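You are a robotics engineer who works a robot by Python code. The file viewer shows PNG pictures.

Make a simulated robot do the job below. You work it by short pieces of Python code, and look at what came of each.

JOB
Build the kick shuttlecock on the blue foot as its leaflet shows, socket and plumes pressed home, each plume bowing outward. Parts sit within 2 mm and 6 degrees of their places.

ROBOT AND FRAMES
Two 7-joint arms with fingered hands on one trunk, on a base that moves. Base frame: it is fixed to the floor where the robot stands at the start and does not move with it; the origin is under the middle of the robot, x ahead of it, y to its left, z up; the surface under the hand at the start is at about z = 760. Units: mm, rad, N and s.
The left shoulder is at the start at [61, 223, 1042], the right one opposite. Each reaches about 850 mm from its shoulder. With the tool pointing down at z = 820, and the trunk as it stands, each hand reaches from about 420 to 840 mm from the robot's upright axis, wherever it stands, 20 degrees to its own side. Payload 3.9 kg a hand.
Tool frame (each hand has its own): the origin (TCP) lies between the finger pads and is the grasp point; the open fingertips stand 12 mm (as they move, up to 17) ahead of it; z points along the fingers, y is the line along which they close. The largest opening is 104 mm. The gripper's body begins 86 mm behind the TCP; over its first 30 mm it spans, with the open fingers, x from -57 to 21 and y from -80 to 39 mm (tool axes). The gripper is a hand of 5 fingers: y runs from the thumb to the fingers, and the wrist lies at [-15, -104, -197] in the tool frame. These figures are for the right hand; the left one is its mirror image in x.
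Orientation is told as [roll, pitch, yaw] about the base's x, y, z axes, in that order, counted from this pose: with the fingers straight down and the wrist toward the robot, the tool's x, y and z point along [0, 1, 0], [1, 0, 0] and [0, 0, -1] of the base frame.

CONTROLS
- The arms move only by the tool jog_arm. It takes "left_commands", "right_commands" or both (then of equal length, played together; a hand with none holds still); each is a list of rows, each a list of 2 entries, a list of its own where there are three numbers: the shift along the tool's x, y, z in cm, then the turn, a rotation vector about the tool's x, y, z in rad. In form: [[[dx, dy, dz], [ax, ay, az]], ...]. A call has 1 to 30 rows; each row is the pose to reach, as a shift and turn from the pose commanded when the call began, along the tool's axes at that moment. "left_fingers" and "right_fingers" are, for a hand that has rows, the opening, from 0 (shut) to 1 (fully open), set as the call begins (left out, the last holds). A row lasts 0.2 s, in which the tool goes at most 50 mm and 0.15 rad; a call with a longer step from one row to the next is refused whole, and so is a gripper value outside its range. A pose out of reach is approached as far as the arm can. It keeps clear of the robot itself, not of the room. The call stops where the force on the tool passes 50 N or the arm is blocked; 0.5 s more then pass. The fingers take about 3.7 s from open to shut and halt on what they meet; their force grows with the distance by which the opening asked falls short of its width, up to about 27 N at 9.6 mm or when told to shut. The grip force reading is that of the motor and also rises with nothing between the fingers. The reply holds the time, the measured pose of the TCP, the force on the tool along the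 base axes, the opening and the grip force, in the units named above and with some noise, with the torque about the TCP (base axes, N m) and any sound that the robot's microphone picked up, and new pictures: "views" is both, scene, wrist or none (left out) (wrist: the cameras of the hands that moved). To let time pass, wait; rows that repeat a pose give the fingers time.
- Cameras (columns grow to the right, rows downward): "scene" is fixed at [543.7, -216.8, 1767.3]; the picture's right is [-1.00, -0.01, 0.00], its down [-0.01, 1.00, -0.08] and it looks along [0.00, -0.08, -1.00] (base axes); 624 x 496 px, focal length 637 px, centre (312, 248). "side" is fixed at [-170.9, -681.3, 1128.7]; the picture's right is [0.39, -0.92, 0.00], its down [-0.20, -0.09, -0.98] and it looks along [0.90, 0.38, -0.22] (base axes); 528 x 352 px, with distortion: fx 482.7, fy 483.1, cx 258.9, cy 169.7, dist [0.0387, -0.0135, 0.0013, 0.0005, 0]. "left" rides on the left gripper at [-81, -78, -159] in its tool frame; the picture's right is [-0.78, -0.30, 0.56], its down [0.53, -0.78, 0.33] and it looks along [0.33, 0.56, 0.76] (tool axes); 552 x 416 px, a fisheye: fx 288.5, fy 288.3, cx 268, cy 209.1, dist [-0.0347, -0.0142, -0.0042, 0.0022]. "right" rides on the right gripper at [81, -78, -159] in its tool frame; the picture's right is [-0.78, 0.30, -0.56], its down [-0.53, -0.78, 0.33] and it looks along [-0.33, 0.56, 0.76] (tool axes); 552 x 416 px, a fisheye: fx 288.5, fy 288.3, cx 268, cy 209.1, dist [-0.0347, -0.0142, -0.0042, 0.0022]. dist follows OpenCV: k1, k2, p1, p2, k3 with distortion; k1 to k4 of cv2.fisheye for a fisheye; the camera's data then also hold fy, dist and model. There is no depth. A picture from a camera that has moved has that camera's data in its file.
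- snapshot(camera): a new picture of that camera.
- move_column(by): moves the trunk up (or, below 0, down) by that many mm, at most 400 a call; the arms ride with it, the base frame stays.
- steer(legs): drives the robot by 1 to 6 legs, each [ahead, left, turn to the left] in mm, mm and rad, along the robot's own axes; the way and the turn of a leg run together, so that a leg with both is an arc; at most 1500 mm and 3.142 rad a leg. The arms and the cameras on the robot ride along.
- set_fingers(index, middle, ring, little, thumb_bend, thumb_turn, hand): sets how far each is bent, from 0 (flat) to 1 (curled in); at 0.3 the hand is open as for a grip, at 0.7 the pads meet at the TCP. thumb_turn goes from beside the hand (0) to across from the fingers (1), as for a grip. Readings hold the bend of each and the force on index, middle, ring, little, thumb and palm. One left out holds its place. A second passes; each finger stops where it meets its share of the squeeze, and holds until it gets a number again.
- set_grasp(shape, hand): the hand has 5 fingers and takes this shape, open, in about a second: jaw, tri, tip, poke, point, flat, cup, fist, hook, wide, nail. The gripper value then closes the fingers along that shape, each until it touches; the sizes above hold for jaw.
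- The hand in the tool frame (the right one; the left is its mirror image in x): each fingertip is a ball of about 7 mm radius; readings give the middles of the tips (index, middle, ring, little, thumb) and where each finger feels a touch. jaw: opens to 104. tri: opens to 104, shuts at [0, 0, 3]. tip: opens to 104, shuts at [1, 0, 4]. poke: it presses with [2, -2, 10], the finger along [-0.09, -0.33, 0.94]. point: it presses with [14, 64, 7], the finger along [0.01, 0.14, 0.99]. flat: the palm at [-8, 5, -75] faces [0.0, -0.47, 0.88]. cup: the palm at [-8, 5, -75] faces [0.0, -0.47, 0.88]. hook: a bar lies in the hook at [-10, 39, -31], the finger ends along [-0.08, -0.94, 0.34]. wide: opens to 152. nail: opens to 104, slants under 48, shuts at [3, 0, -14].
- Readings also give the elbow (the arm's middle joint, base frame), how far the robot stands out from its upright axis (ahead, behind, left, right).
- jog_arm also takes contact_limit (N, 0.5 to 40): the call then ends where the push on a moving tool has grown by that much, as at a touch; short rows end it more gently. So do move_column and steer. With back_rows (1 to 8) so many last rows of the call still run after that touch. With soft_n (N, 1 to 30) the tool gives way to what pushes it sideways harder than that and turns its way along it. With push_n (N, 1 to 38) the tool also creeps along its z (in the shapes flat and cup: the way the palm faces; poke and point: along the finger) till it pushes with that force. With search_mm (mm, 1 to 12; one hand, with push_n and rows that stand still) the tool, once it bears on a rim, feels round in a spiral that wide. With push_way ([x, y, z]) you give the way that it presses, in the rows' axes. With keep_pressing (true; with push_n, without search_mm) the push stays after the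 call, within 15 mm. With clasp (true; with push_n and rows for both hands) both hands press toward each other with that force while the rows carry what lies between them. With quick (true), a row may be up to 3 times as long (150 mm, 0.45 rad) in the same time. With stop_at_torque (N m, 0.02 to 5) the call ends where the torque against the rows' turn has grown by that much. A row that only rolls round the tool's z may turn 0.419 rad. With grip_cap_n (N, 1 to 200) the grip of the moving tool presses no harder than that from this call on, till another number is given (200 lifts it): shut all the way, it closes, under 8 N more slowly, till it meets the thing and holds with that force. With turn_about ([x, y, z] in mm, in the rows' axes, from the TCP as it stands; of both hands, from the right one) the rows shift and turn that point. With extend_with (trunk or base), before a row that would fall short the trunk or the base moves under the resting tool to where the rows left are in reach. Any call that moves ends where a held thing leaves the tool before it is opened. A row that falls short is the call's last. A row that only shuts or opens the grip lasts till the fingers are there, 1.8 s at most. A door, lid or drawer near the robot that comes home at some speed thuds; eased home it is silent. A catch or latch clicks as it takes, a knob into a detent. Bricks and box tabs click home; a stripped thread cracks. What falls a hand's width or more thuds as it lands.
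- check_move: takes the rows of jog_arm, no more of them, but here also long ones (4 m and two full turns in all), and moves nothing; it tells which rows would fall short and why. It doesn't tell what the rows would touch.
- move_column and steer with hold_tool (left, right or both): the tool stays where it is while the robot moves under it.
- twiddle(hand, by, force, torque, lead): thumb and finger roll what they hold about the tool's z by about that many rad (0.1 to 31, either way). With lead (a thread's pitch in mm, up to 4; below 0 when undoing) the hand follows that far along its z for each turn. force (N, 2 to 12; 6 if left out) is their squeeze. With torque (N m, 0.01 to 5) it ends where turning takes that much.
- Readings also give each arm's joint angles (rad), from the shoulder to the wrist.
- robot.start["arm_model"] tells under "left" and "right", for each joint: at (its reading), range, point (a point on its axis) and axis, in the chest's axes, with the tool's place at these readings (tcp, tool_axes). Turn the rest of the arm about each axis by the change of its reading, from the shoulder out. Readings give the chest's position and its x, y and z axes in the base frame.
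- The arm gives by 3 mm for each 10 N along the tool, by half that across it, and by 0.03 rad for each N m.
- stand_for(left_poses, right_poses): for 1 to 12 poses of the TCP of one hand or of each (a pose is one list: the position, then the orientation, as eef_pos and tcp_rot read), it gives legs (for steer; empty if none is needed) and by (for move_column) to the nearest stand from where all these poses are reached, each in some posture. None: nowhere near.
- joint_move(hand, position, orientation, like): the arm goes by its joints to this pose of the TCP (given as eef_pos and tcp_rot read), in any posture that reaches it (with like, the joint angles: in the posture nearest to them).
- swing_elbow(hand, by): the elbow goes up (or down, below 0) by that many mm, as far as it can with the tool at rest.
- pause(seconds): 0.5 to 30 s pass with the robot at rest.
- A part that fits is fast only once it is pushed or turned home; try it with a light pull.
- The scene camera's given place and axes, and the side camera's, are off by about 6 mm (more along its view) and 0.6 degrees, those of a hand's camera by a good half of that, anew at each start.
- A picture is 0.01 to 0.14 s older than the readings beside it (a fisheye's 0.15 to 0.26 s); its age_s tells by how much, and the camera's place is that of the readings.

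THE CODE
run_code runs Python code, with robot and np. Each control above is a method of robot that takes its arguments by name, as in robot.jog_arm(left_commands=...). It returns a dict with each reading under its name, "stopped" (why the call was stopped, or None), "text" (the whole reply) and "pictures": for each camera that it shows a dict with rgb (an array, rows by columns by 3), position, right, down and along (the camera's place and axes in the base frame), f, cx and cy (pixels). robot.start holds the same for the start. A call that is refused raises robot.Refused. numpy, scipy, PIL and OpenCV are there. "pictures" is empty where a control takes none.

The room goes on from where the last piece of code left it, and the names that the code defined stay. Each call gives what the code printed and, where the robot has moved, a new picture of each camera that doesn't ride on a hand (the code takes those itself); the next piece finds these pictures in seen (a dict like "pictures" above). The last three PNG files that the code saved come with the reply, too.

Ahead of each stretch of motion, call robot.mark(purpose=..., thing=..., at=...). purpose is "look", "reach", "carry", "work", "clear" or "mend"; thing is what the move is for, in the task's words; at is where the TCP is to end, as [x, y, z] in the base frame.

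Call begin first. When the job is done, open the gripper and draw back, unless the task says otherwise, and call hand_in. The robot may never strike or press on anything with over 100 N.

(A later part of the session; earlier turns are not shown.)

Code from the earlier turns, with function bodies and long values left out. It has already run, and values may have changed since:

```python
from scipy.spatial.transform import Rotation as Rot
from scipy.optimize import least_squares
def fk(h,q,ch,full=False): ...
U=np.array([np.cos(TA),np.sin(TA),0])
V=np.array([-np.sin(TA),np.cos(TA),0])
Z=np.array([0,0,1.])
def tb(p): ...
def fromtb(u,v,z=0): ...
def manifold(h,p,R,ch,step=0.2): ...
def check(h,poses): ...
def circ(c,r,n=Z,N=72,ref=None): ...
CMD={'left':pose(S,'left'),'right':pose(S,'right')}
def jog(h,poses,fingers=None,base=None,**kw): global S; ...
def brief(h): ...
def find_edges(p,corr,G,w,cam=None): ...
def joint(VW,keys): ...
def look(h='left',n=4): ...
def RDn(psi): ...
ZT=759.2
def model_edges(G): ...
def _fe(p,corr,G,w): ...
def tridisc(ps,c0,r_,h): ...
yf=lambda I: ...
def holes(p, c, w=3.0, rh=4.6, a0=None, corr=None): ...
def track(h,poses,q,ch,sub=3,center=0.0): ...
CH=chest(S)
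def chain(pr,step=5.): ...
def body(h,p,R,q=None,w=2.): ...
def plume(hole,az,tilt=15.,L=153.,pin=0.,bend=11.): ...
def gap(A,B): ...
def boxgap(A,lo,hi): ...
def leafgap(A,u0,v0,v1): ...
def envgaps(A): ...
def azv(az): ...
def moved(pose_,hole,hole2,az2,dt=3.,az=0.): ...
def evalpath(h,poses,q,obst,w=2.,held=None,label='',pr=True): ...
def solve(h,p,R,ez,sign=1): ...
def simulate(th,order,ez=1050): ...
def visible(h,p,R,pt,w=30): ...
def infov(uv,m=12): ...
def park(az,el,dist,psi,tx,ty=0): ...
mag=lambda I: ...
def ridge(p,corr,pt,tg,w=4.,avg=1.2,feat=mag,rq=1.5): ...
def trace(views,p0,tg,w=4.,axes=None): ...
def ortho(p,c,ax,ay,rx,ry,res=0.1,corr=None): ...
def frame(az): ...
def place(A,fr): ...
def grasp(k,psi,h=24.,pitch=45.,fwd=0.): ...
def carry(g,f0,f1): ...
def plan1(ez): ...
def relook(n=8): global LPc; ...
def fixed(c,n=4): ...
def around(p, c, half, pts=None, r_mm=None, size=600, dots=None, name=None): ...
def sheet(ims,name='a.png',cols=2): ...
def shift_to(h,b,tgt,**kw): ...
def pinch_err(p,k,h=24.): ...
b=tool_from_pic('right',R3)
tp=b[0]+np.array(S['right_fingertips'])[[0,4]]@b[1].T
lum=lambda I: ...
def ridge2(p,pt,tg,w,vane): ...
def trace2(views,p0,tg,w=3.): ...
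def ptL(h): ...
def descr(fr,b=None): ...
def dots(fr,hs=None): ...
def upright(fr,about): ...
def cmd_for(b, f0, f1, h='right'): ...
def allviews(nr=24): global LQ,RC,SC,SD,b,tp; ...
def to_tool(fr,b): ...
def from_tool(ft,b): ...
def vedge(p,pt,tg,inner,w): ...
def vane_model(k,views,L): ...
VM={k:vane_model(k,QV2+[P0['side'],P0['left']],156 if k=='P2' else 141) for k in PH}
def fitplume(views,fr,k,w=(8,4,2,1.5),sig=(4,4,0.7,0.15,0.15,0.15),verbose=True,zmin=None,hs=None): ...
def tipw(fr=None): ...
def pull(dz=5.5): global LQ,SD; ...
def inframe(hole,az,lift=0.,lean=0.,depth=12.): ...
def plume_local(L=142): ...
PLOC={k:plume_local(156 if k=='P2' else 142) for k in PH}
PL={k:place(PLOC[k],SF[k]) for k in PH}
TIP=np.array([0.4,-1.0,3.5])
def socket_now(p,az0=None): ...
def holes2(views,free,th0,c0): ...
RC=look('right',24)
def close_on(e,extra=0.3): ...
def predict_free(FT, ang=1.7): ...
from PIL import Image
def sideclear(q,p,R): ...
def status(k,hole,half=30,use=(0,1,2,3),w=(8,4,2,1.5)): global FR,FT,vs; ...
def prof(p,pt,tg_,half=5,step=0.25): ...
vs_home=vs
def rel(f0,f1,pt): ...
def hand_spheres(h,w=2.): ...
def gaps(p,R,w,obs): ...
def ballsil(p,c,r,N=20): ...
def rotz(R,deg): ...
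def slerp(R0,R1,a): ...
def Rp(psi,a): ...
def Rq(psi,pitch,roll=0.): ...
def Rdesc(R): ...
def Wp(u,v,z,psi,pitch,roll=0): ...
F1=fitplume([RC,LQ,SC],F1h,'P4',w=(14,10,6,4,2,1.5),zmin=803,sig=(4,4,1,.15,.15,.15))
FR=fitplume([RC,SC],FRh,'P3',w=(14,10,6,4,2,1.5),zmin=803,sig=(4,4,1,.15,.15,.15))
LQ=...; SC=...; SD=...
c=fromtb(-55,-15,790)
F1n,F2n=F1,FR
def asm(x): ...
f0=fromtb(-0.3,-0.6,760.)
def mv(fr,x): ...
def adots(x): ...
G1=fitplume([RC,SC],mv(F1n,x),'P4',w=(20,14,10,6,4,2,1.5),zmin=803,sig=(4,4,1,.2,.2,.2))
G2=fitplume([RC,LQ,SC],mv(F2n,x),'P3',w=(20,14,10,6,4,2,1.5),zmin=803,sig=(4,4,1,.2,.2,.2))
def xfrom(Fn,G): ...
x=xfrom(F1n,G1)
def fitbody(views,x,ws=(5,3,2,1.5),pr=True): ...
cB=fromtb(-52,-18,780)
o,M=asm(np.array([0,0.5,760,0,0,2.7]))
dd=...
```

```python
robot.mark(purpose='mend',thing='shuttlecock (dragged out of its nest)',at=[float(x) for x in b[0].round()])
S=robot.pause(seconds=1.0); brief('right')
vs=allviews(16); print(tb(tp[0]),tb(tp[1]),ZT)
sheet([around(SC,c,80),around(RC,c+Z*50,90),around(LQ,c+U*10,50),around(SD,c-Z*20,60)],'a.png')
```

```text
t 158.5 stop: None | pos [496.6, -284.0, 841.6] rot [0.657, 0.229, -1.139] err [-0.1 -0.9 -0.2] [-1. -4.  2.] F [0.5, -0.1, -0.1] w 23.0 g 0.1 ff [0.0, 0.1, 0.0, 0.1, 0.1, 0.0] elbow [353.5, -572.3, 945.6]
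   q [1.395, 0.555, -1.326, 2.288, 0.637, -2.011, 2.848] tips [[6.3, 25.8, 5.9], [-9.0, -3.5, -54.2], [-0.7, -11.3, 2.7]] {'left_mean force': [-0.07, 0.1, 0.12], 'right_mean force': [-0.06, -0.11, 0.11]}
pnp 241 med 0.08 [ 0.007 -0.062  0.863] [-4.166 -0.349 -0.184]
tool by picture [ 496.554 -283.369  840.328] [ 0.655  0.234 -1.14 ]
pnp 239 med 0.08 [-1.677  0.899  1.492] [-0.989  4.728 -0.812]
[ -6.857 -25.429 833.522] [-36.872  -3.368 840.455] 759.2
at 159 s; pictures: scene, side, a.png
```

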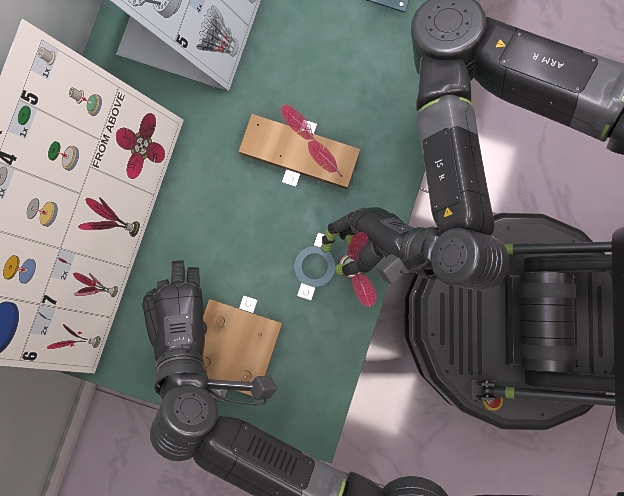

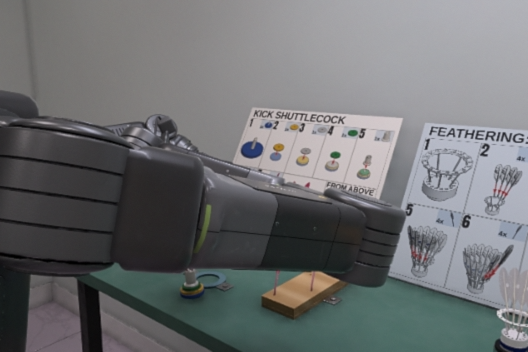

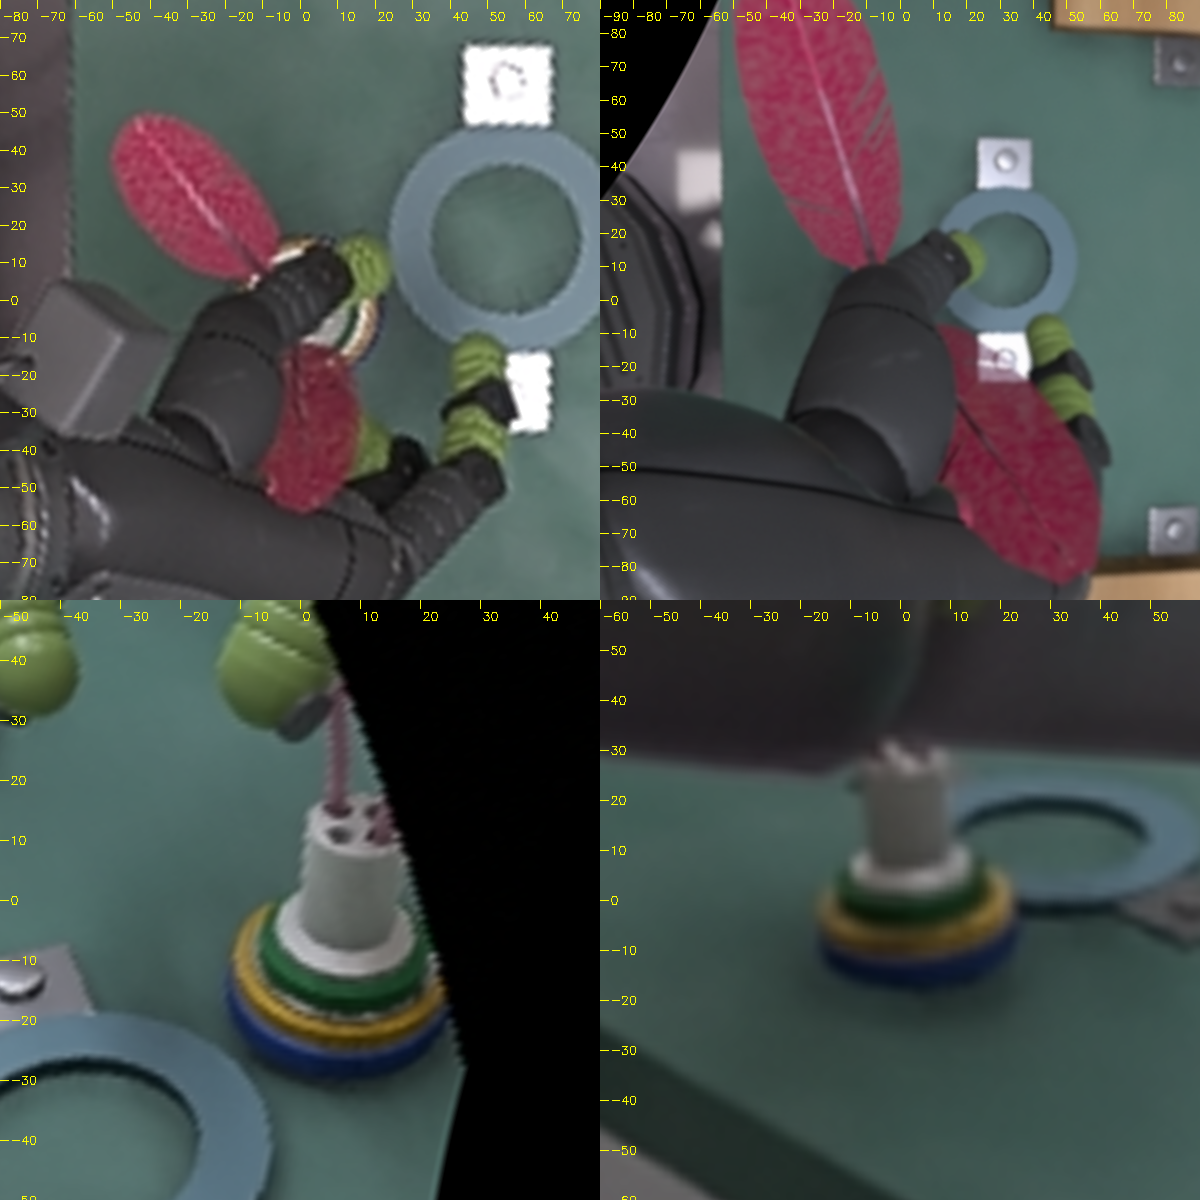

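```python
x=np.array([-52.2,-17.5,761.5,-3.5,1,36.])
G1=fitplume([RC,SC],mv(F1n,x),'P4',w=(20,14,10,6,4,2,1.5),zmin=803,sig=(3,3,1,.2,.2,.2)); descr(G1)
G2=fitplume([RC,LQ,SC],mv(F2n,x),'P3',w=(20,14,10,6,4,2,1.5),zmin=803,sig=(3,3,1,.2,.2,.2)); descr(G2)
print(xfrom(F1n,G1),xfrom(F2n,G2))
x=xfrom(F1n,G1)
def vdots(fr,k): return np.vstack([fr[0]+VM[k][s_]@fr[1].T for s_ in (-1,1)])
dd=np.vstack([adots(x),vdots(mv(F1n,x),'P4'),vdots(mv(F2n,x),'P3')])
sheet([around(SC,c,80,dots=dd),around(RC,c+Z*50,90,dots=dd),around(LQ,c+U*10,50,dots=dd),around(SD,c-Z*20,60,dots=dd)],'a.png')
Image.fromarray(RC['rgb']).resize((1104,832)).save('b.png')
```

```text
fit [('right', 0, 9, 22), ('scene', 0, 8, 22)] med 0.06 sd [0.53 0.23 0.53 0.48 0.54 1.01]
pin tip [-57.27 -13.47 790.79] lean u,v deg [-3.5  4.8] bow az 116.3 
fit [('right', 0, 0, 9), ('left', 5, 0, 0), ('scene', 0, 2, 18)] med 0.12 sd [0.23 0.35 0.85 0.87 0.46 2.19]
pin tip [-51.92 -20.43 791.38] lean u,v deg [-6.  0.] bow az -50.1 
[-53.47  -20.353 762.086  -2.739   4.94   25.319] [-52.946 -16.562 760.477  -4.756   0.74   40.631]
at 159 s; pictures: a.png, b.png
```

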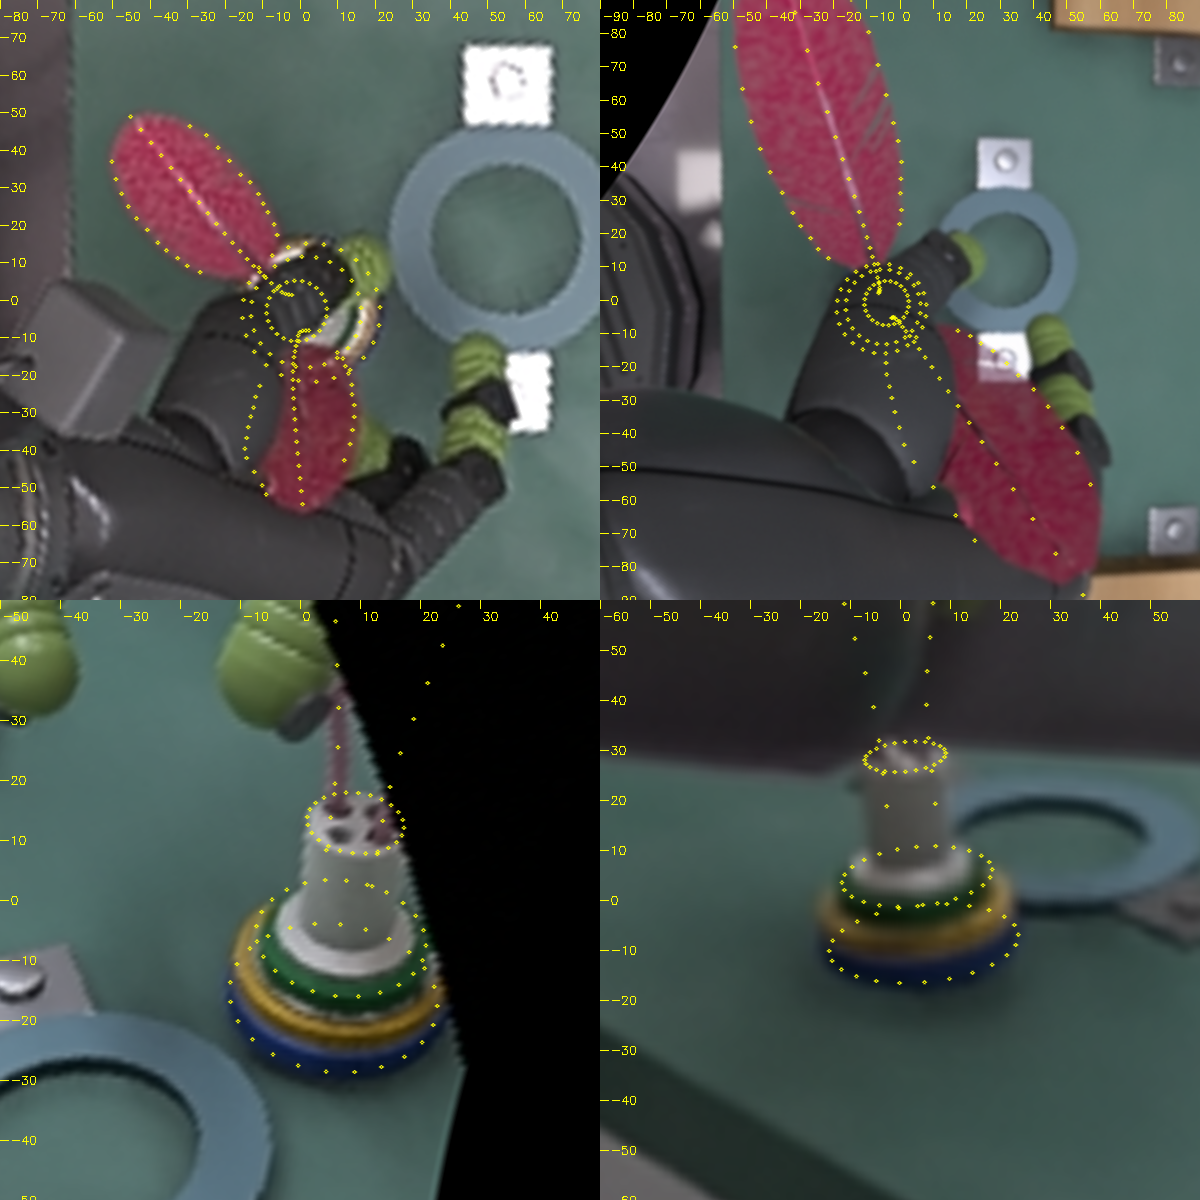

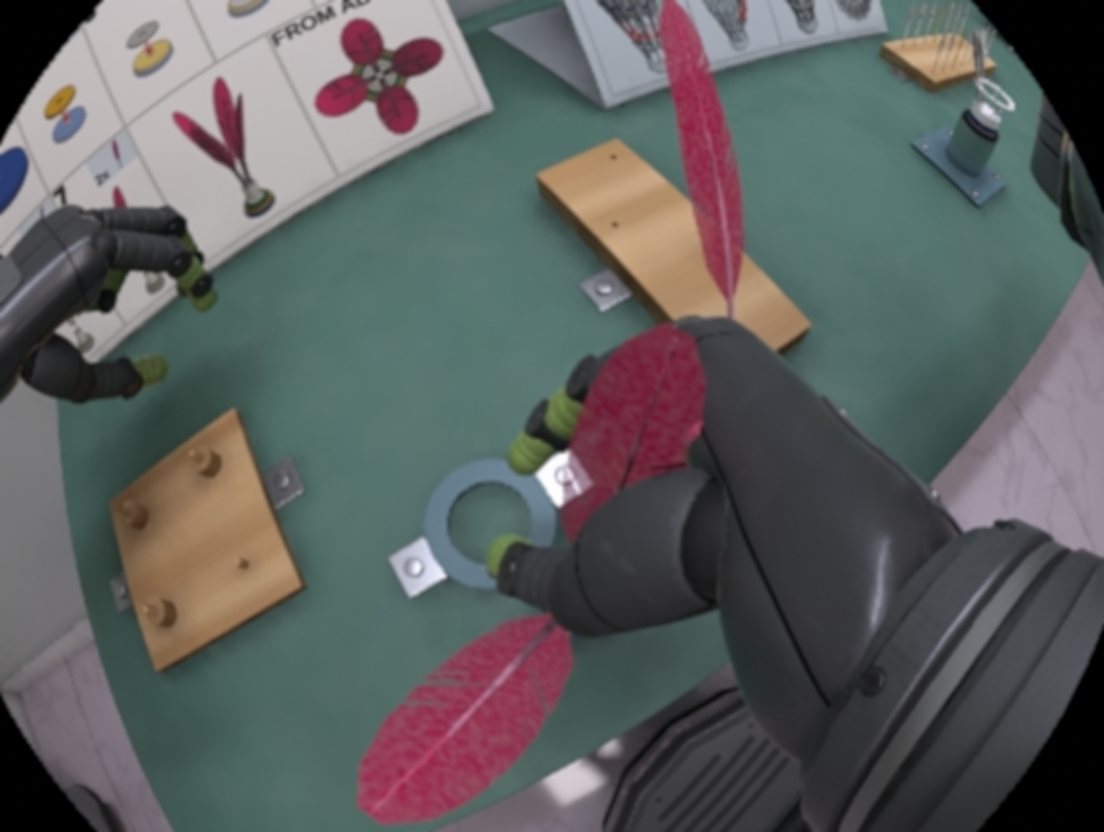

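```python
xs=np.array([-53,-19.3,761.6,-3.1,4.1,28.]); xr=np.array([-53,-19.3,760,0,0,28.])
def plobs(x,quill=False):
    o={}
    for nm,Fn,k in (('in1',F1n,'P4'),('in2',F2n,'P3')):
        A=PLOC[k]; A=A[A[:,3]>0.5] if quill else A; o[nm]=place(A,mv(Fn,x))
    return o
print(np.unique(PLOC['P3'][:,3].round(1)),PLOC['P3'][:,2].max(),PLOC['P4'][:,2].max())
wo=(4.3,19.3)
A,n=body('right',*b,None,wo)
for lab,x_ in (('now',xs),('rest',xr)):
  for ql in (True,False):
    for k,B in plobs(x_,ql).items():
        for part in np.unique(n):
            Ap=A[n==part]; D=np.linalg.norm(Ap[:,None,:3]-B[None,:,:3],axis=2)-Ap[:,None,3]-B[None,:,3]; i,j=np.unravel_index(D.argmin(),D.shape)
            if D[i,j]<7: print(lab,'quill' if ql else 'vane',k,part,D[i,j].round(1),'hand',tb(Ap[i,:3]).round(),Ap[i,3].round(),'plume',tb(B[j,:3]).round())
dd=np.vstack([ballsil(SC,a_[:3],a_[3],12) for a_ in A[np.isin(n,['thumb','index','palm'])][::3]])
d2=np.vstack([ballsil(RC,a_[:3],a_[3],12) for a_ in A[np.isin(n,['thumb','index','palm'])][::3]])
sheet([around(SC,c+Z*80-V*20,70,dots=dd,size=800),around(RC,c+Z*80-V*10,60,dots=d2,size=800)],'a.png')
```

```text
[0.3 1.4] 140.0 140.0
now quill in2 mid 3.4 hand [-52. -40. 869.] 7.0 plume [-52. -28. 871.]
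now quill in2 thumb 1.6 hand [-70. -24. 895.] 19.0 plume [-51. -33. 892.]
now vane in2 mid 2.2 hand [-55. -42. 874.] 7.0 plume [-62. -35. 875.]
now vane in2 palm -0.9 hand [-71. -64. 923.] 23.0 plume [-57. -47. 924.]
now vane in2 thumb -1.0 hand [-70. -24. 895.] 19.0 plume [-61. -40. 892.]
rest quill in1 thumb -0.5 hand [-56. -13. 871.] 11.0 plume [-63.  -4. 867.]
rest quill in2 mid -5.0 hand [-45. -38. 859.] 8.0 plume [-47. -34. 860.]
rest quill in2 palm 2.7 hand [-54. -70. 909.] 20.0 plume [-40. -51. 914.]
rest vane in1 thumb -1.1 hand [-49.  -8. 859.] 9.0 plume [-54.  -2. 857.]
rest vane in2 mid -6.3 hand [-52. -40. 869.] 7.0 plume [-51. -40. 870.]
rest vane in2 palm -5.4 hand [-54. -70. 909.] 20.0 plume [-50. -56. 913.]
rest vane in2 ring 3.0 hand [-62. -48. 857.] 8.0 plume [-56. -40. 862.]
at 159 s; pictures: a.png
```

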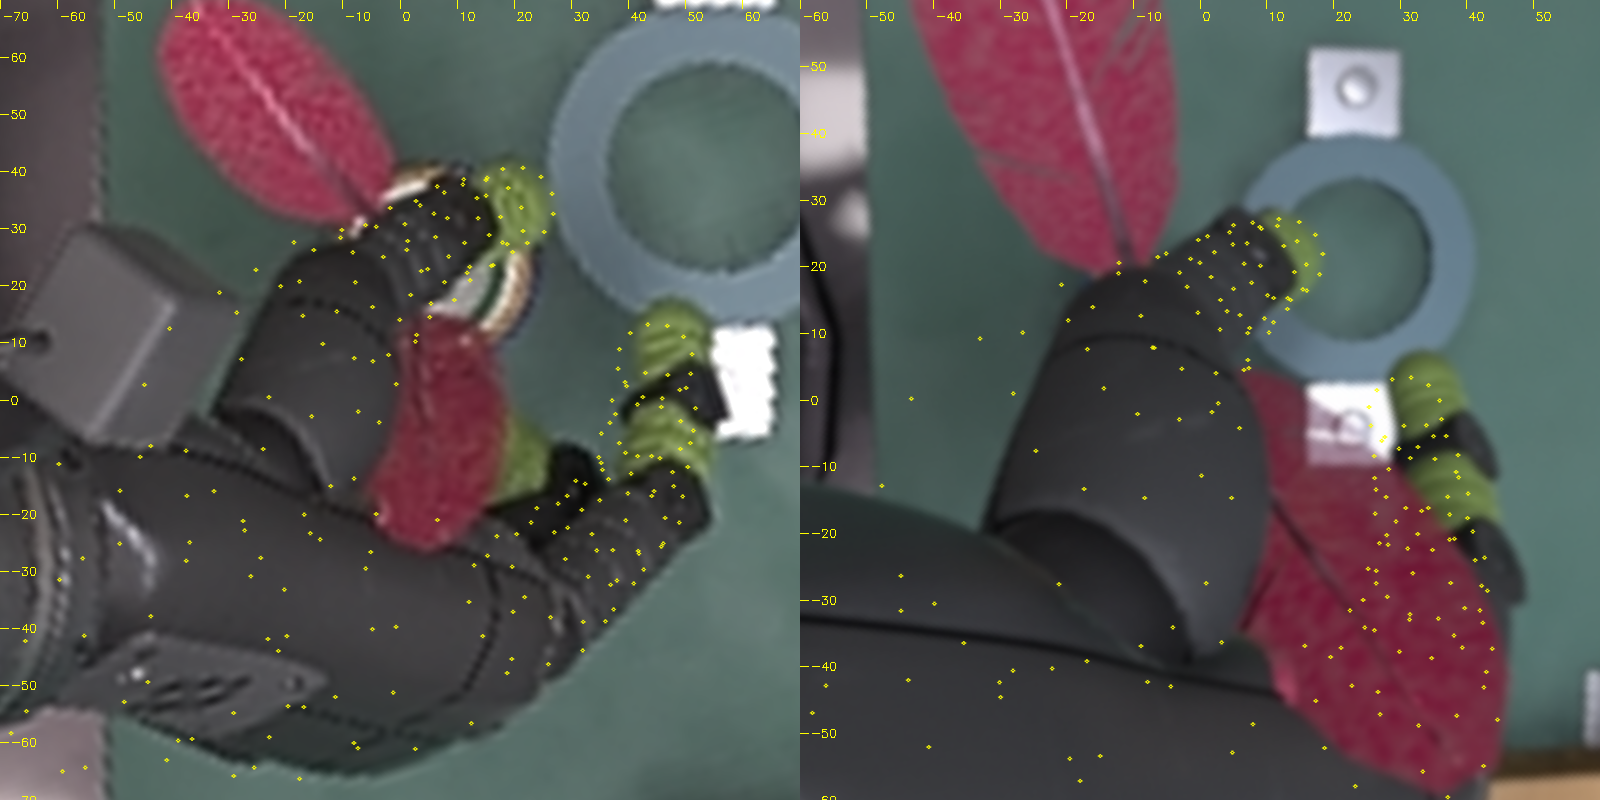

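```python
from scipy.spatial import cKDTree
def hand_spheres(h,w=2.):
    if np.ndim(w)==0: g=gi=w/2; s=-2.2*max(0,1-w/8)
    else: g,gi=w; s=0
    parts=dict(
     thumb=chain([(0.5,-7.5-g+s,2.5,7.8),(0.5,-15-g*.85+s,-14,9.5),(0,-26-g*.5,-42,13),(0,-30-g*.2,-60,19),(-3,-32,-90,21)],2.5),
     index=chain([(1.5+gi*.2,6.5+gi+s,4.5,6.8),(2+gi*.3,15.5+gi*.85+s,-10,8),(4+gi*.3,25+gi*.6,-32,9),(9,24,-78,13)],2.5),
     mid=chain([(-9.5,-3,-50,7),(-10,4,-33,8),(-11,28,-36,9),(-12,24,-82,12)]),
     ring=chain([(-25,-7,-56,7),(-28,3,-38,8),(-30,28,-40,9),(-31,22,-84,12)]),
     little=chain([(-36,-9,-60,7),(-42,2,-45,8),(-48,24,-48,9),(-48,18,-88,12)]),
     palm=np.vstack([chain([(x,10,-92,20),(x*0.8-3,-28,-118,26)]) for x in (0,-19,-38)]),
     wrist=chain([(-15,-50,-128,36),(-15,-72,-154,42),(-15,-104,-197,56)]),
     cam=np.vstack([[(86,-86,-171,27)],chain([(80,-86,-171,9),(20,-72,-154,9)])]))
    names=np.concatenate([[k]*len(v) for k,v in parts.items()]); A=np.vstack(list(parts.values()))
    if h=='left': A[:,0]*=-1
    return A,names
q0=np.array(S['right_joint angles']); SH=fk('right',q0,CH,True)[2][1]; print(tb(SH),np.linalg.norm(fk('right',q0,CH,True)[2][5]-SH))
for j4 in (2.3,2.4,2.45,2.5):
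    qq=q0.copy(); qq[3]=j4; print(j4,np.linalg.norm(fk('right',qq,CH,True)[2][5]-SH))
WR=b[1].T@(fk('right',q0,CH,True)[2][5]-b[0]); print(WR)
OB=plobs(xr); Bs=np.vstack([OB['in1'],OB['in2']]); print(len(Bs))
A1,n1=hand_spheres('right',wo); A2,n2=hand_spheres('right',30.)
def clr(A,p,R,Bs):
    P_=p+A[:,:3]@R.T; return (np.linalg.norm(P_[:,None]-Bs[None,:,:3],axis=2)-A[:,None,3]-Bs[None,:,3]).min(1)
xb=np.r_[tb(b[0]),Rdesc(b[1])]; print(xb)
ax=fromtb(xr[0],xr[1],790.5)
for psi in (70,85,100,118):
  for pitch,roll in ((45,0),(52,0),(45,8)):
    R_=Rq(psi,pitch,roll); p=ax-R_@TIP; A,n=body('right',p,R_,None,30.); cc=clr(A2,p,R_,Bs)
    mf=[s for s in manifold('right',p,R_,CH,0.12) if s[1][4]>0 and 900<s[2][2]<1100]; bb=max(mf,key=lambda s:s[0]) if mf else None
    print(psi,pitch,roll,cc.min().round(1),n2[cc.argmin()],'d',np.linalg.norm(p+R_@WR-SH).round(),{k:round(float(v[0])) for k,v in envgaps(A).items() if v[0]<40},'P1',gap(A,PL['P1'])[0].round(),None if bb is None else (bb[0].round(2),bb[1].round(2),bb[2][2].round()))
```

```text
[-385.633 -260.913 1041.452] 298.09401022957553
2.3 294.76221845129817
2.4 266.6111047054386
2.45 252.29306246470122
2.5 237.8271768308574
[ -14.79  -108.527 -201.017]
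586
[-29.917 -12.7   840.328  42.1    52.5    13.4  ]
70 45 0 8.8 thumb d 251.0 {'table': 23} P1 69.0 (np.float64(0.08), array([ 1.71,  0.75, -2.07,  2.44,  0.16, -1.47,  2.9 ]), np.float64(1021.0))
70 52 0 8.7 thumb d 257.0 {'table': 24} P1 71.0 (np.float64(0.1), array([ 1.84,  0.67, -2.12,  2.42,  0.36, -1.47,  2.89]), np.float64(1055.0))
70 45 8 8.4 thumb d 255.0 {'table': 20} P1 67.0 (np.float64(0.09), array([ 1.73,  0.82, -2.02,  2.42,  0.29, -1.32,  2.89]), np.float64(1028.0))
85 45 0 9.9 thumb d 261.0 {'table': 23, 'stand': 38} P1 50.0 (np.float64(0.11), array([ 1.94,  0.84, -2.32,  2.4 ,  0.06, -1.05,  2.88]), np.float64(1072.0))
85 52 0 9.8 thumb d 261.0 {'table': 24} P1 53.0 (np.float64(0.11), array([ 2.01,  0.76, -2.31,  2.4 ,  0.25, -1.09,  2.78]), np.float64(1092.0))
85 45 8 9.5 thumb d 271.0 {'table': 20, 'stand': 35} P1 45.0 (np.float64(0.15), array([ 1.98,  0.87, -2.29,  2.37,  0.24, -0.9 ,  2.83]), np.float64(1079.0))
100 45 0 11.1 thumb d 288.0 {'table': 23, 'stand': 34} P1 31.0 (np.float64(0.21), array([ 1.96,  0.96, -2.31,  2.31,  0.05, -0.64,  2.65]), np.float64(1071.0))
100 52 0 11.1 thumb d 283.0 {'table': 24} P1 35.0 (np.float64(0.19), array([ 2.04,  0.89, -2.33,  2.32,  0.24, -0.73,  2.52]), np.float64(1090.0))
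100 45 8 10.8 thumb d 301.0 {'table': 20, 'stand': 32} P1 28.0 (np.float64(0.25), array([ 2.02,  0.95, -2.3 ,  2.26,  0.33, -0.53,  2.52]), np.float64(1081.0))
118 45 0 12.7 thumb d 336.0 {'table': 23} P1 17.0 (np.float64(0.38), array([ 1.82,  1.06, -2.09,  2.13,  0.74, -0.25,  1.72]), np.float64(1044.0))
118 52 0 12.7 thumb d 326.0 {'table': 24} P1 26.0 (np.float64(0.34), array([ 1.97,  0.99, -2.22,  2.17,  0.64, -0.35,  1.85]), np.float64(1073.0))
118 45 8 12.3 thumb d 350.0 {'table': 20} P1 14.0 (np.float64(0.43), array([ 1.85,  1.02, -2.06,  2.08,  1.26, -0.32,  1.33]), np.float64(1050.0))
at 159 s; pictures: none, as the robot has not moved
```

```python
Rg=Rq(95,52,4); pg=ax-Rg@TIP; xg=np.r_[tb(pg-Rg[:,2]*16),95,52,4]
N=14; tree=cKDTree(Bs[:,:3])
def clr2(A,p,R):
    P_=p+A[:,:3]@R.T; d,j=tree.query(P_,k=6); return (d-Bs[j,3]).min(1)-A[:,3]
key=np.array([xb,xb+[-14,-14,2,6,1,0],xb+[-32,-30,5,16,3,-1],[-62,-48,838,75,55,9],[-55,-42,822,90,53,5],xg]); tk=[0,3,6,9,11.5,14]
X0=np.array([np.interp(np.arange(N+1),tk,key[:,i]) for i in range(6)]).T
A1s=A1[::2]; A2s=A2[::2]
def res(v):
    X_=np.vstack([xb,v.reshape(-1,6),xg]); r=[(np.diff(X_,axis=0)*0.10).ravel(),(np.diff(X_,2,axis=0)*0.5).ravel()]
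    for i in range(1,N+1):
        for a_ in (0.5,1):
            x_=X_[i-1]*(1-a_)+X_[i]*a_; p,R_=Wp(*x_); cc=clr2(A1s,p,R_); r.append(np.maximum(0,9-cc)*0.6)
        r.append([max(0,258-np.linalg.norm(p+R_@WR-SH)),max(0,xb[3]+2.2*i-X_[i,3])])
    return np.concatenate(r)
s=least_squares(res,X0[1:-1].ravel(),max_nfev=25); XW=np.vstack([xb,s.x.reshape(-1,6),xg])
ps=[Wp(*x_) for x_ in XW[1:]]; tr=track('right',ps,q0,CH,center=0.01)
for x_,(p,R_),(q,ok) in zip(XW[1:],ps,tr):
    cc=clr(A1,p,R_,Bs); c2=clr(A2,p,R_,Bs); print(x_.round(1),cc.min().round(1),n1[cc.argmin()],c2.min().round(1),ok,q.round(2),fk('right',q,CH,True)[2][3][2].round())
evalpath('right',ps,q0,{'P1':PL['P1'],'P2':PL['P2']},w=wo); check('right',ps)
```

```text
[-40.  -25.8 849.2  45.3  47.3  18. ] 3.7 mid -3.0 True [ 1.33  0.67 -1.28  2.39  0.61 -1.9   2.86] 939.0
[-48.  -29.8 854.1  46.4  48.3  17.5] 5.2 thumb -2.0 True [ 1.34  0.68 -1.25  2.42  0.63 -1.92  2.84] 940.0
[-52.2 -32.  854.9  48.9  51.4  15.7] 6.5 thumb -1.5 True [ 1.36  0.68 -1.25  2.42  0.68 -1.93  2.77] 945.0
[-55.3 -33.6 853.1  53.2  54.2  14.4] 6.5 thumb -0.3 True [ 1.37  0.71 -1.25  2.42  0.72 -1.89  2.67] 951.0
[-57.7 -34.7 849.8  58.4  56.1  13.9] 7.5 thumb 3.8 True [ 1.38  0.75 -1.25  2.42  0.75 -1.81  2.56] 956.0
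[-59.2 -34.8 845.9  63.6  56.9  14.1] 8.7 thumb 5.4 True [ 1.38  0.79 -1.25  2.42  0.77 -1.72  2.46] 959.0
[-60.1 -33.8 841.8  68.2  56.9  14.3] 8.1 index 4.2 True [ 1.37  0.83 -1.25  2.41  0.78 -1.64  2.38] 960.0
[-60.5 -32.4 837.4  72.4  56.5  14.3] 7.5 index 3.2 True [ 1.35  0.86 -1.25  2.41  0.78 -1.55  2.3 ] 959.0
[-60.7 -31.4 832.9  76.2  55.8  13.6] 7.2 index 2.9 True [ 1.33  0.89 -1.26  2.4   0.77 -1.48  2.23] 958.0
[-60.7 -30.9 828.1  79.9  55.   12.4] 7.3 index 2.9 True [ 1.31  0.92 -1.26  2.4   0.74 -1.4   2.17] 957.0
[-60.3 -31.1 823.   83.7  54.2  10.7] 7.8 index 3.5 True [ 1.29  0.95 -1.27  2.4   0.71 -1.32  2.1 ] 955.0
[-58.8 -31.5 817.5  87.5  53.5   8.6] 9.4 index 5.1 True [ 1.26  0.98 -1.28  2.39  0.67 -1.24  2.04] 954.0
[-55.5 -31.8 811.6  91.3  52.7   6.4] 8.4 thumb 8.1 True [ 1.23  1.02 -1.29  2.38  0.64 -1.14  1.96] 953.0
[-49.9 -31.4 805.5  95.   52.    4. ] 3.5 thumb 13.4 True [ 1.21  1.04 -1.29  2.35  0.61 -1.03  1.89] 952.0
 14 ik True margin 0.08 j 6 elbow [-153. -475.  952.] {'table': (36.7, 'index', 13), 'stand': (42.3, 'little', 13), 'P1': (33.8, 'little', 13)}
every row is in reach
at 159 s; pictures: scene, side
```

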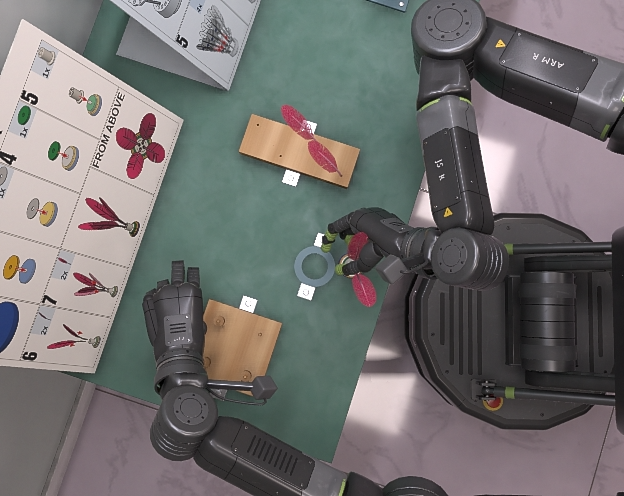

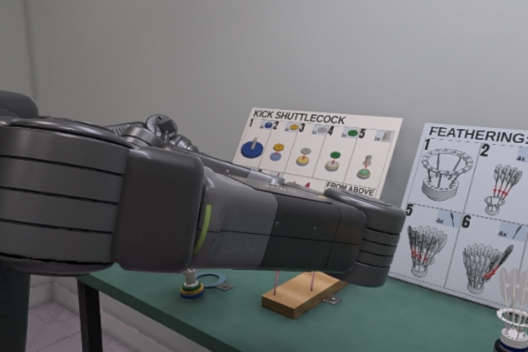

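```python
robot.mark(purpose='mend',thing='shuttlecock (free the thumb from its plumes)',at=[float(x) for x in ps[-1][0].round()])
c0=CMD['right']; off=c0[0]-b[0]; dR=b[1].T@c0[1]; print(off)
def tocmd(ps): return [(p+off,R_@dR) for p,R_ in ps]
st1=[Wp(*(XW[0]*(1-a_)+XW[1]*a_)) for a_ in (0.15,0.35,0.6,0.85,1,1,1)]
jog('right',tocmd(st1)); brief('right')
vs=allviews(16)
G1=fitplume([RC,SC],mv(F1n,xr),'P4',w=(20,14,10,6,4,2,1.5),zmin=803,sig=(3,3,1,.2,.2,.2)); descr(G1)
G2=fitplume([RC,LQ,SC],mv(F2n,xr),'P3',w=(20,14,10,6,4,2,1.5),zmin=803,sig=(3,3,1,.2,.2,.2)); descr(G2)
print(xfrom(F1n,G1),xfrom(F2n,G2))
x=xfrom(F1n,G1); dd=np.vstack([adots(x),vdots(mv(F1n,x),'P4'),vdots(mv(F2n,x),'P3')])
sheet([around(SC,c,80),around(RC,c+Z*50,90,dots=dd),around(LQ,c+U*10,50,dots=dd),around(SD,c-Z*20,60,dots=dd)],'a.png')
```

```text
[0.195 0.269 1.433]
t 160.0 stop: None | pos [483.6, -291.7, 849.9] rot [0.743, 0.315, -1.088] err [ 0.4  0.9 -0.8] [ 2.  2. -2.] F [-0.8, 0.0, 0.7] w 23.0 g 0.1 ff [0.0, 0.0, 0.0, 0.1, 0.1, 0.1] elbow [333.5, -602.5, 937.6]
   q [1.344, 0.661, -1.274, 2.402, 0.614, -1.918, 2.875] tips [[6.6, 27.3, 5.5], [-9.0, -3.5, -54.2], [-0.7, -11.3, 2.7]] {'left_mean force': [0.07, 0.15, -0.43], 'right_mean force': [0.09, 0.25, 0.18]}
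pnp 239 med 0.07 [-0.475  0.869  0.22 ] [-2.641  0.627 -0.853]
tool by picture [ 482.651 -292.425  848.486] [ 0.74   0.315 -1.087]
pnp 250 med 0.08 [-1.675  0.847  1.384] [-0.464  4.643 -0.487]
fit [('right', 0, 10, 22), ('scene', 0, 10, 22)] med 0.09 sd [0.4  0.23 0.56 0.35 0.37 0.7 ]
pin tip [-55.38 -15.37 788.98] lean u,v deg [-0.3  0.5] bow az 116.4 
fit [('right', 0, 4, 18), ('left', 5, 0, 0), ('scene', 0, 10, 20)] med 0.09 sd [0.21 0.2  0.74 0.31 0.25 0.76]
pin tip [-50.66 -23.06 790.49] lean u,v deg [ 0.1 -0.8] bow az -64.5 
[-53.175 -20.068 759.669   0.421   0.645  25.444] [-53.836 -17.85  759.926   1.427  -0.344  26.115]
at 160 s; pictures: scene, side, a.png
```

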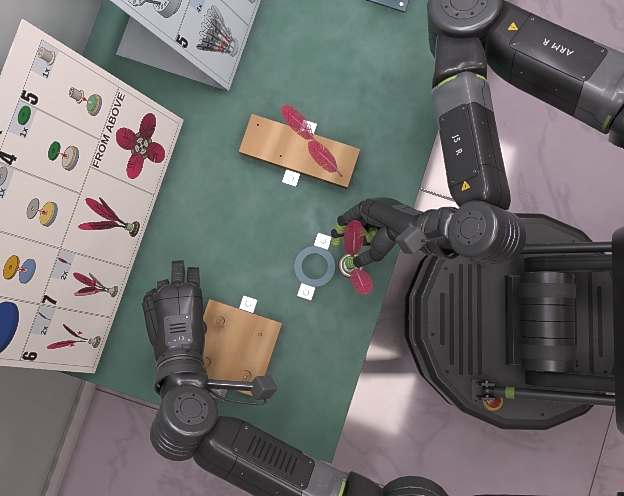

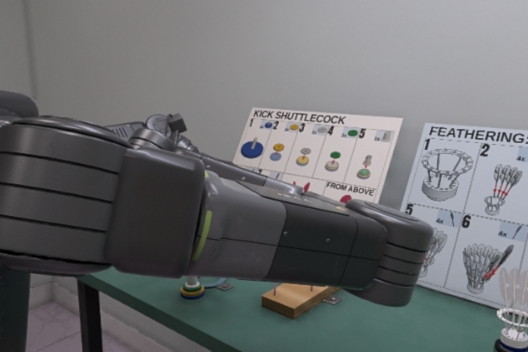

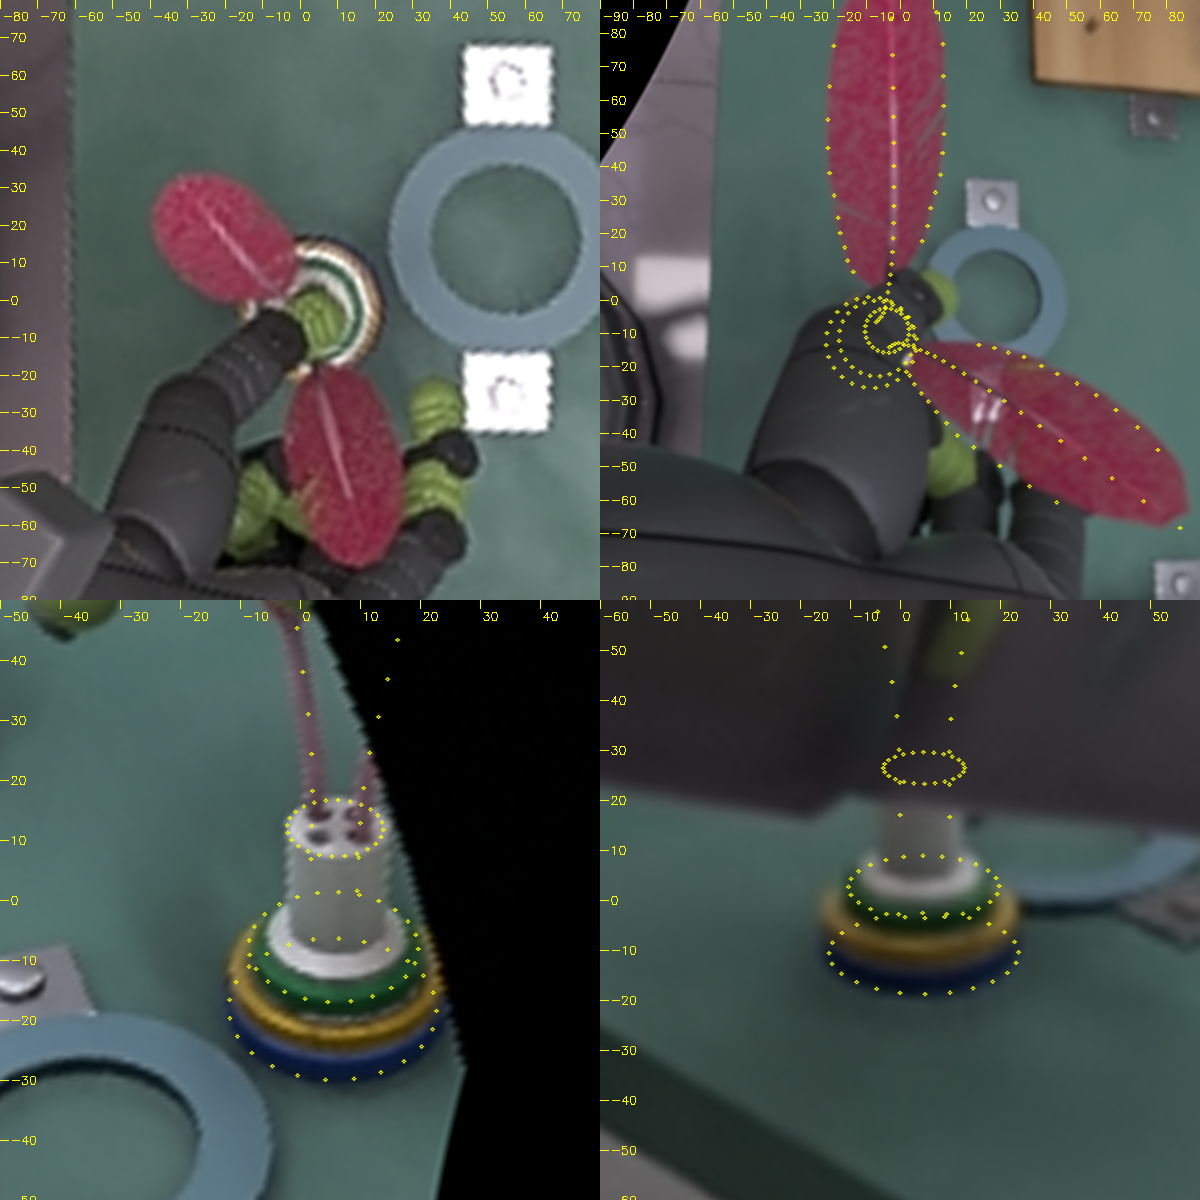

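```python
xr=np.array([-53.3,-19.0,759.8,0,0,26.]); ax=fromtb(xr[0],xr[1],790.5); pg=ax-Rg@TIP
OB=plobs(xr); Bs=np.vstack([OB['in1'],OB['in2']])
XW2=XW.copy(); XW2[6:13,1]-=np.array([1,2,3,4,4,3,2]); XW2[7:13,0]+=1
print([clr(A1,*Wp(*x_),Bs).min().round(1) for x_ in XW2[1:]]); print([clr(A2,*Wp(*x_),Bs).min().round(1) for x_ in XW2[1:]])
off=CMD['right'][0]-b[0]; off=off*0.6+np.array([0.3,0,1.5])*0.4
jog('right',tocmd([Wp(*x_) for x_ in XW2[2:12]]))
print(S['stopped'],S['right_finger forces'])
if not S['stopped'] and max(S['right_finger forces'])<0.5:
    jog('right',tocmd([Wp(*x_) for x_ in (XW2[12],XW2[13],(XW2[13]+XW2[14])/2,XW2[14],XW2[14],XW2[14])]),fingers=0.29)
brief('right'); print(S['right_shape'],S['right_bend'])
vs=allviews(16); print(tb(tp[0]),tb(tp[1]))
G1=fitplume([RC,SC],mv(F1n,xr),'P4',w=(20,14,10,6,4,2,1.5),zmin=803,sig=(3,3,1,.2,.2,.2)); descr(G1)
G2=fitplume([RC,LQ,SC],mv(F2n,xr),'P3',w=(20,14,10,6,4,2,1.5),zmin=803,sig=(3,3,1,.2,.2,.2)); descr(G2)
print(xfrom(F1n,G1),xfrom(F2n,G2))
dd=adots(xr)
sheet([around(SC,c,60,dots=dd),around(RC,c+Z*10,60,dots=dd),around(LQ,c+U*10,50,dots=dd),around(SD,c-Z*10,60,dots=dd)],'a.png')
```

```text
[np.float64(4.2), np.float64(4.8), np.float64(5.9), np.float64(5.9), np.float64(6.6), np.float64(7.9), np.float64(8.6), np.float64(10.1), np.float64(9.9), np.float64(9.7), np.float64(9.8), np.float64(10.3), np.float64(8.0), np.float64(3.2)]
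[np.float64(-2.7), np.float64(-1.4), np.float64(-0.7), np.float64(0.6), np.float64(4.6), np.float64(6.5), np.float64(6.6), np.float64(6.0), np.float64(5.9), np.float64(5.6), np.float64(5.7), np.float64(6.9), np.float64(8.6), np.float64(13.3)]
None [0.1, 0.0, 0.0, 0.0, 0.0, 0.0]
t 163.8 stop: None | pos [472.8, -296.2, 806.8] rot [0.659, 0.065, -0.218] err [ 0.5 -0.9 -0.6] [-3. -2. -0.] F [-0.3, -0.1, -0.3] w 29.3 g 0.2 ff [0.0, 0.1, 0.0, 0.0, 0.1, 0.1] elbow [243.7, -689.5, 959.7]
   q [1.255, 1.042, -1.342, 2.36, 0.599, -1.038, 1.923] tips [[0.1, 21.9, 3.8], [-9.2, -3.1, -48.4], [-0.8, -22.5, 2.8]] {'left_mean force': [-0.34, 0.21, -0.05], 'right_mean force': [0.16, 0.86, 0.08]}
tip [0.58, 0.93, 0.95, 0.96, 0.59, 1.0]
pnp 166 med 0.08 [0.356 0.021 1.487] [-2.582  0.207 -0.164]
tool by picture [ 472.73  -295.43   804.615] [ 0.658  0.069 -0.219]
pnp 249 med 0.07 [-1.646  0.874  1.52 ] [-0.465  4.733 -0.523]
[-27.679 -27.106 800.168] [-71.685 -32.182 803.466]
fit [('right', 4, 10, 20), ('scene', 0, 10, 22)] med 0.09 sd [0.21 0.25 0.7  0.29 0.22 0.55]
pin tip [-55.68 -14.85 788.16] lean u,v deg [-0.4  0.1] bow az 115.4 
fit [('right', 4, 1, 18), ('left', 4, 0, 0), ('scene', 4, 11, 22)] med 0.06 sd [0.21 0.12 0.75 0.17 0.13 0.33]
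pin tip [-50.98 -23.7  787.92] lean u,v deg [-0.2 -0.4] bow az -62.9 
[-53.513 -19.397 758.827   0.357   0.268  24.447] [-54.147 -18.755 757.311   1.159   0.026  27.62 ]
at 164 s; pictures: scene, side, a.png
```

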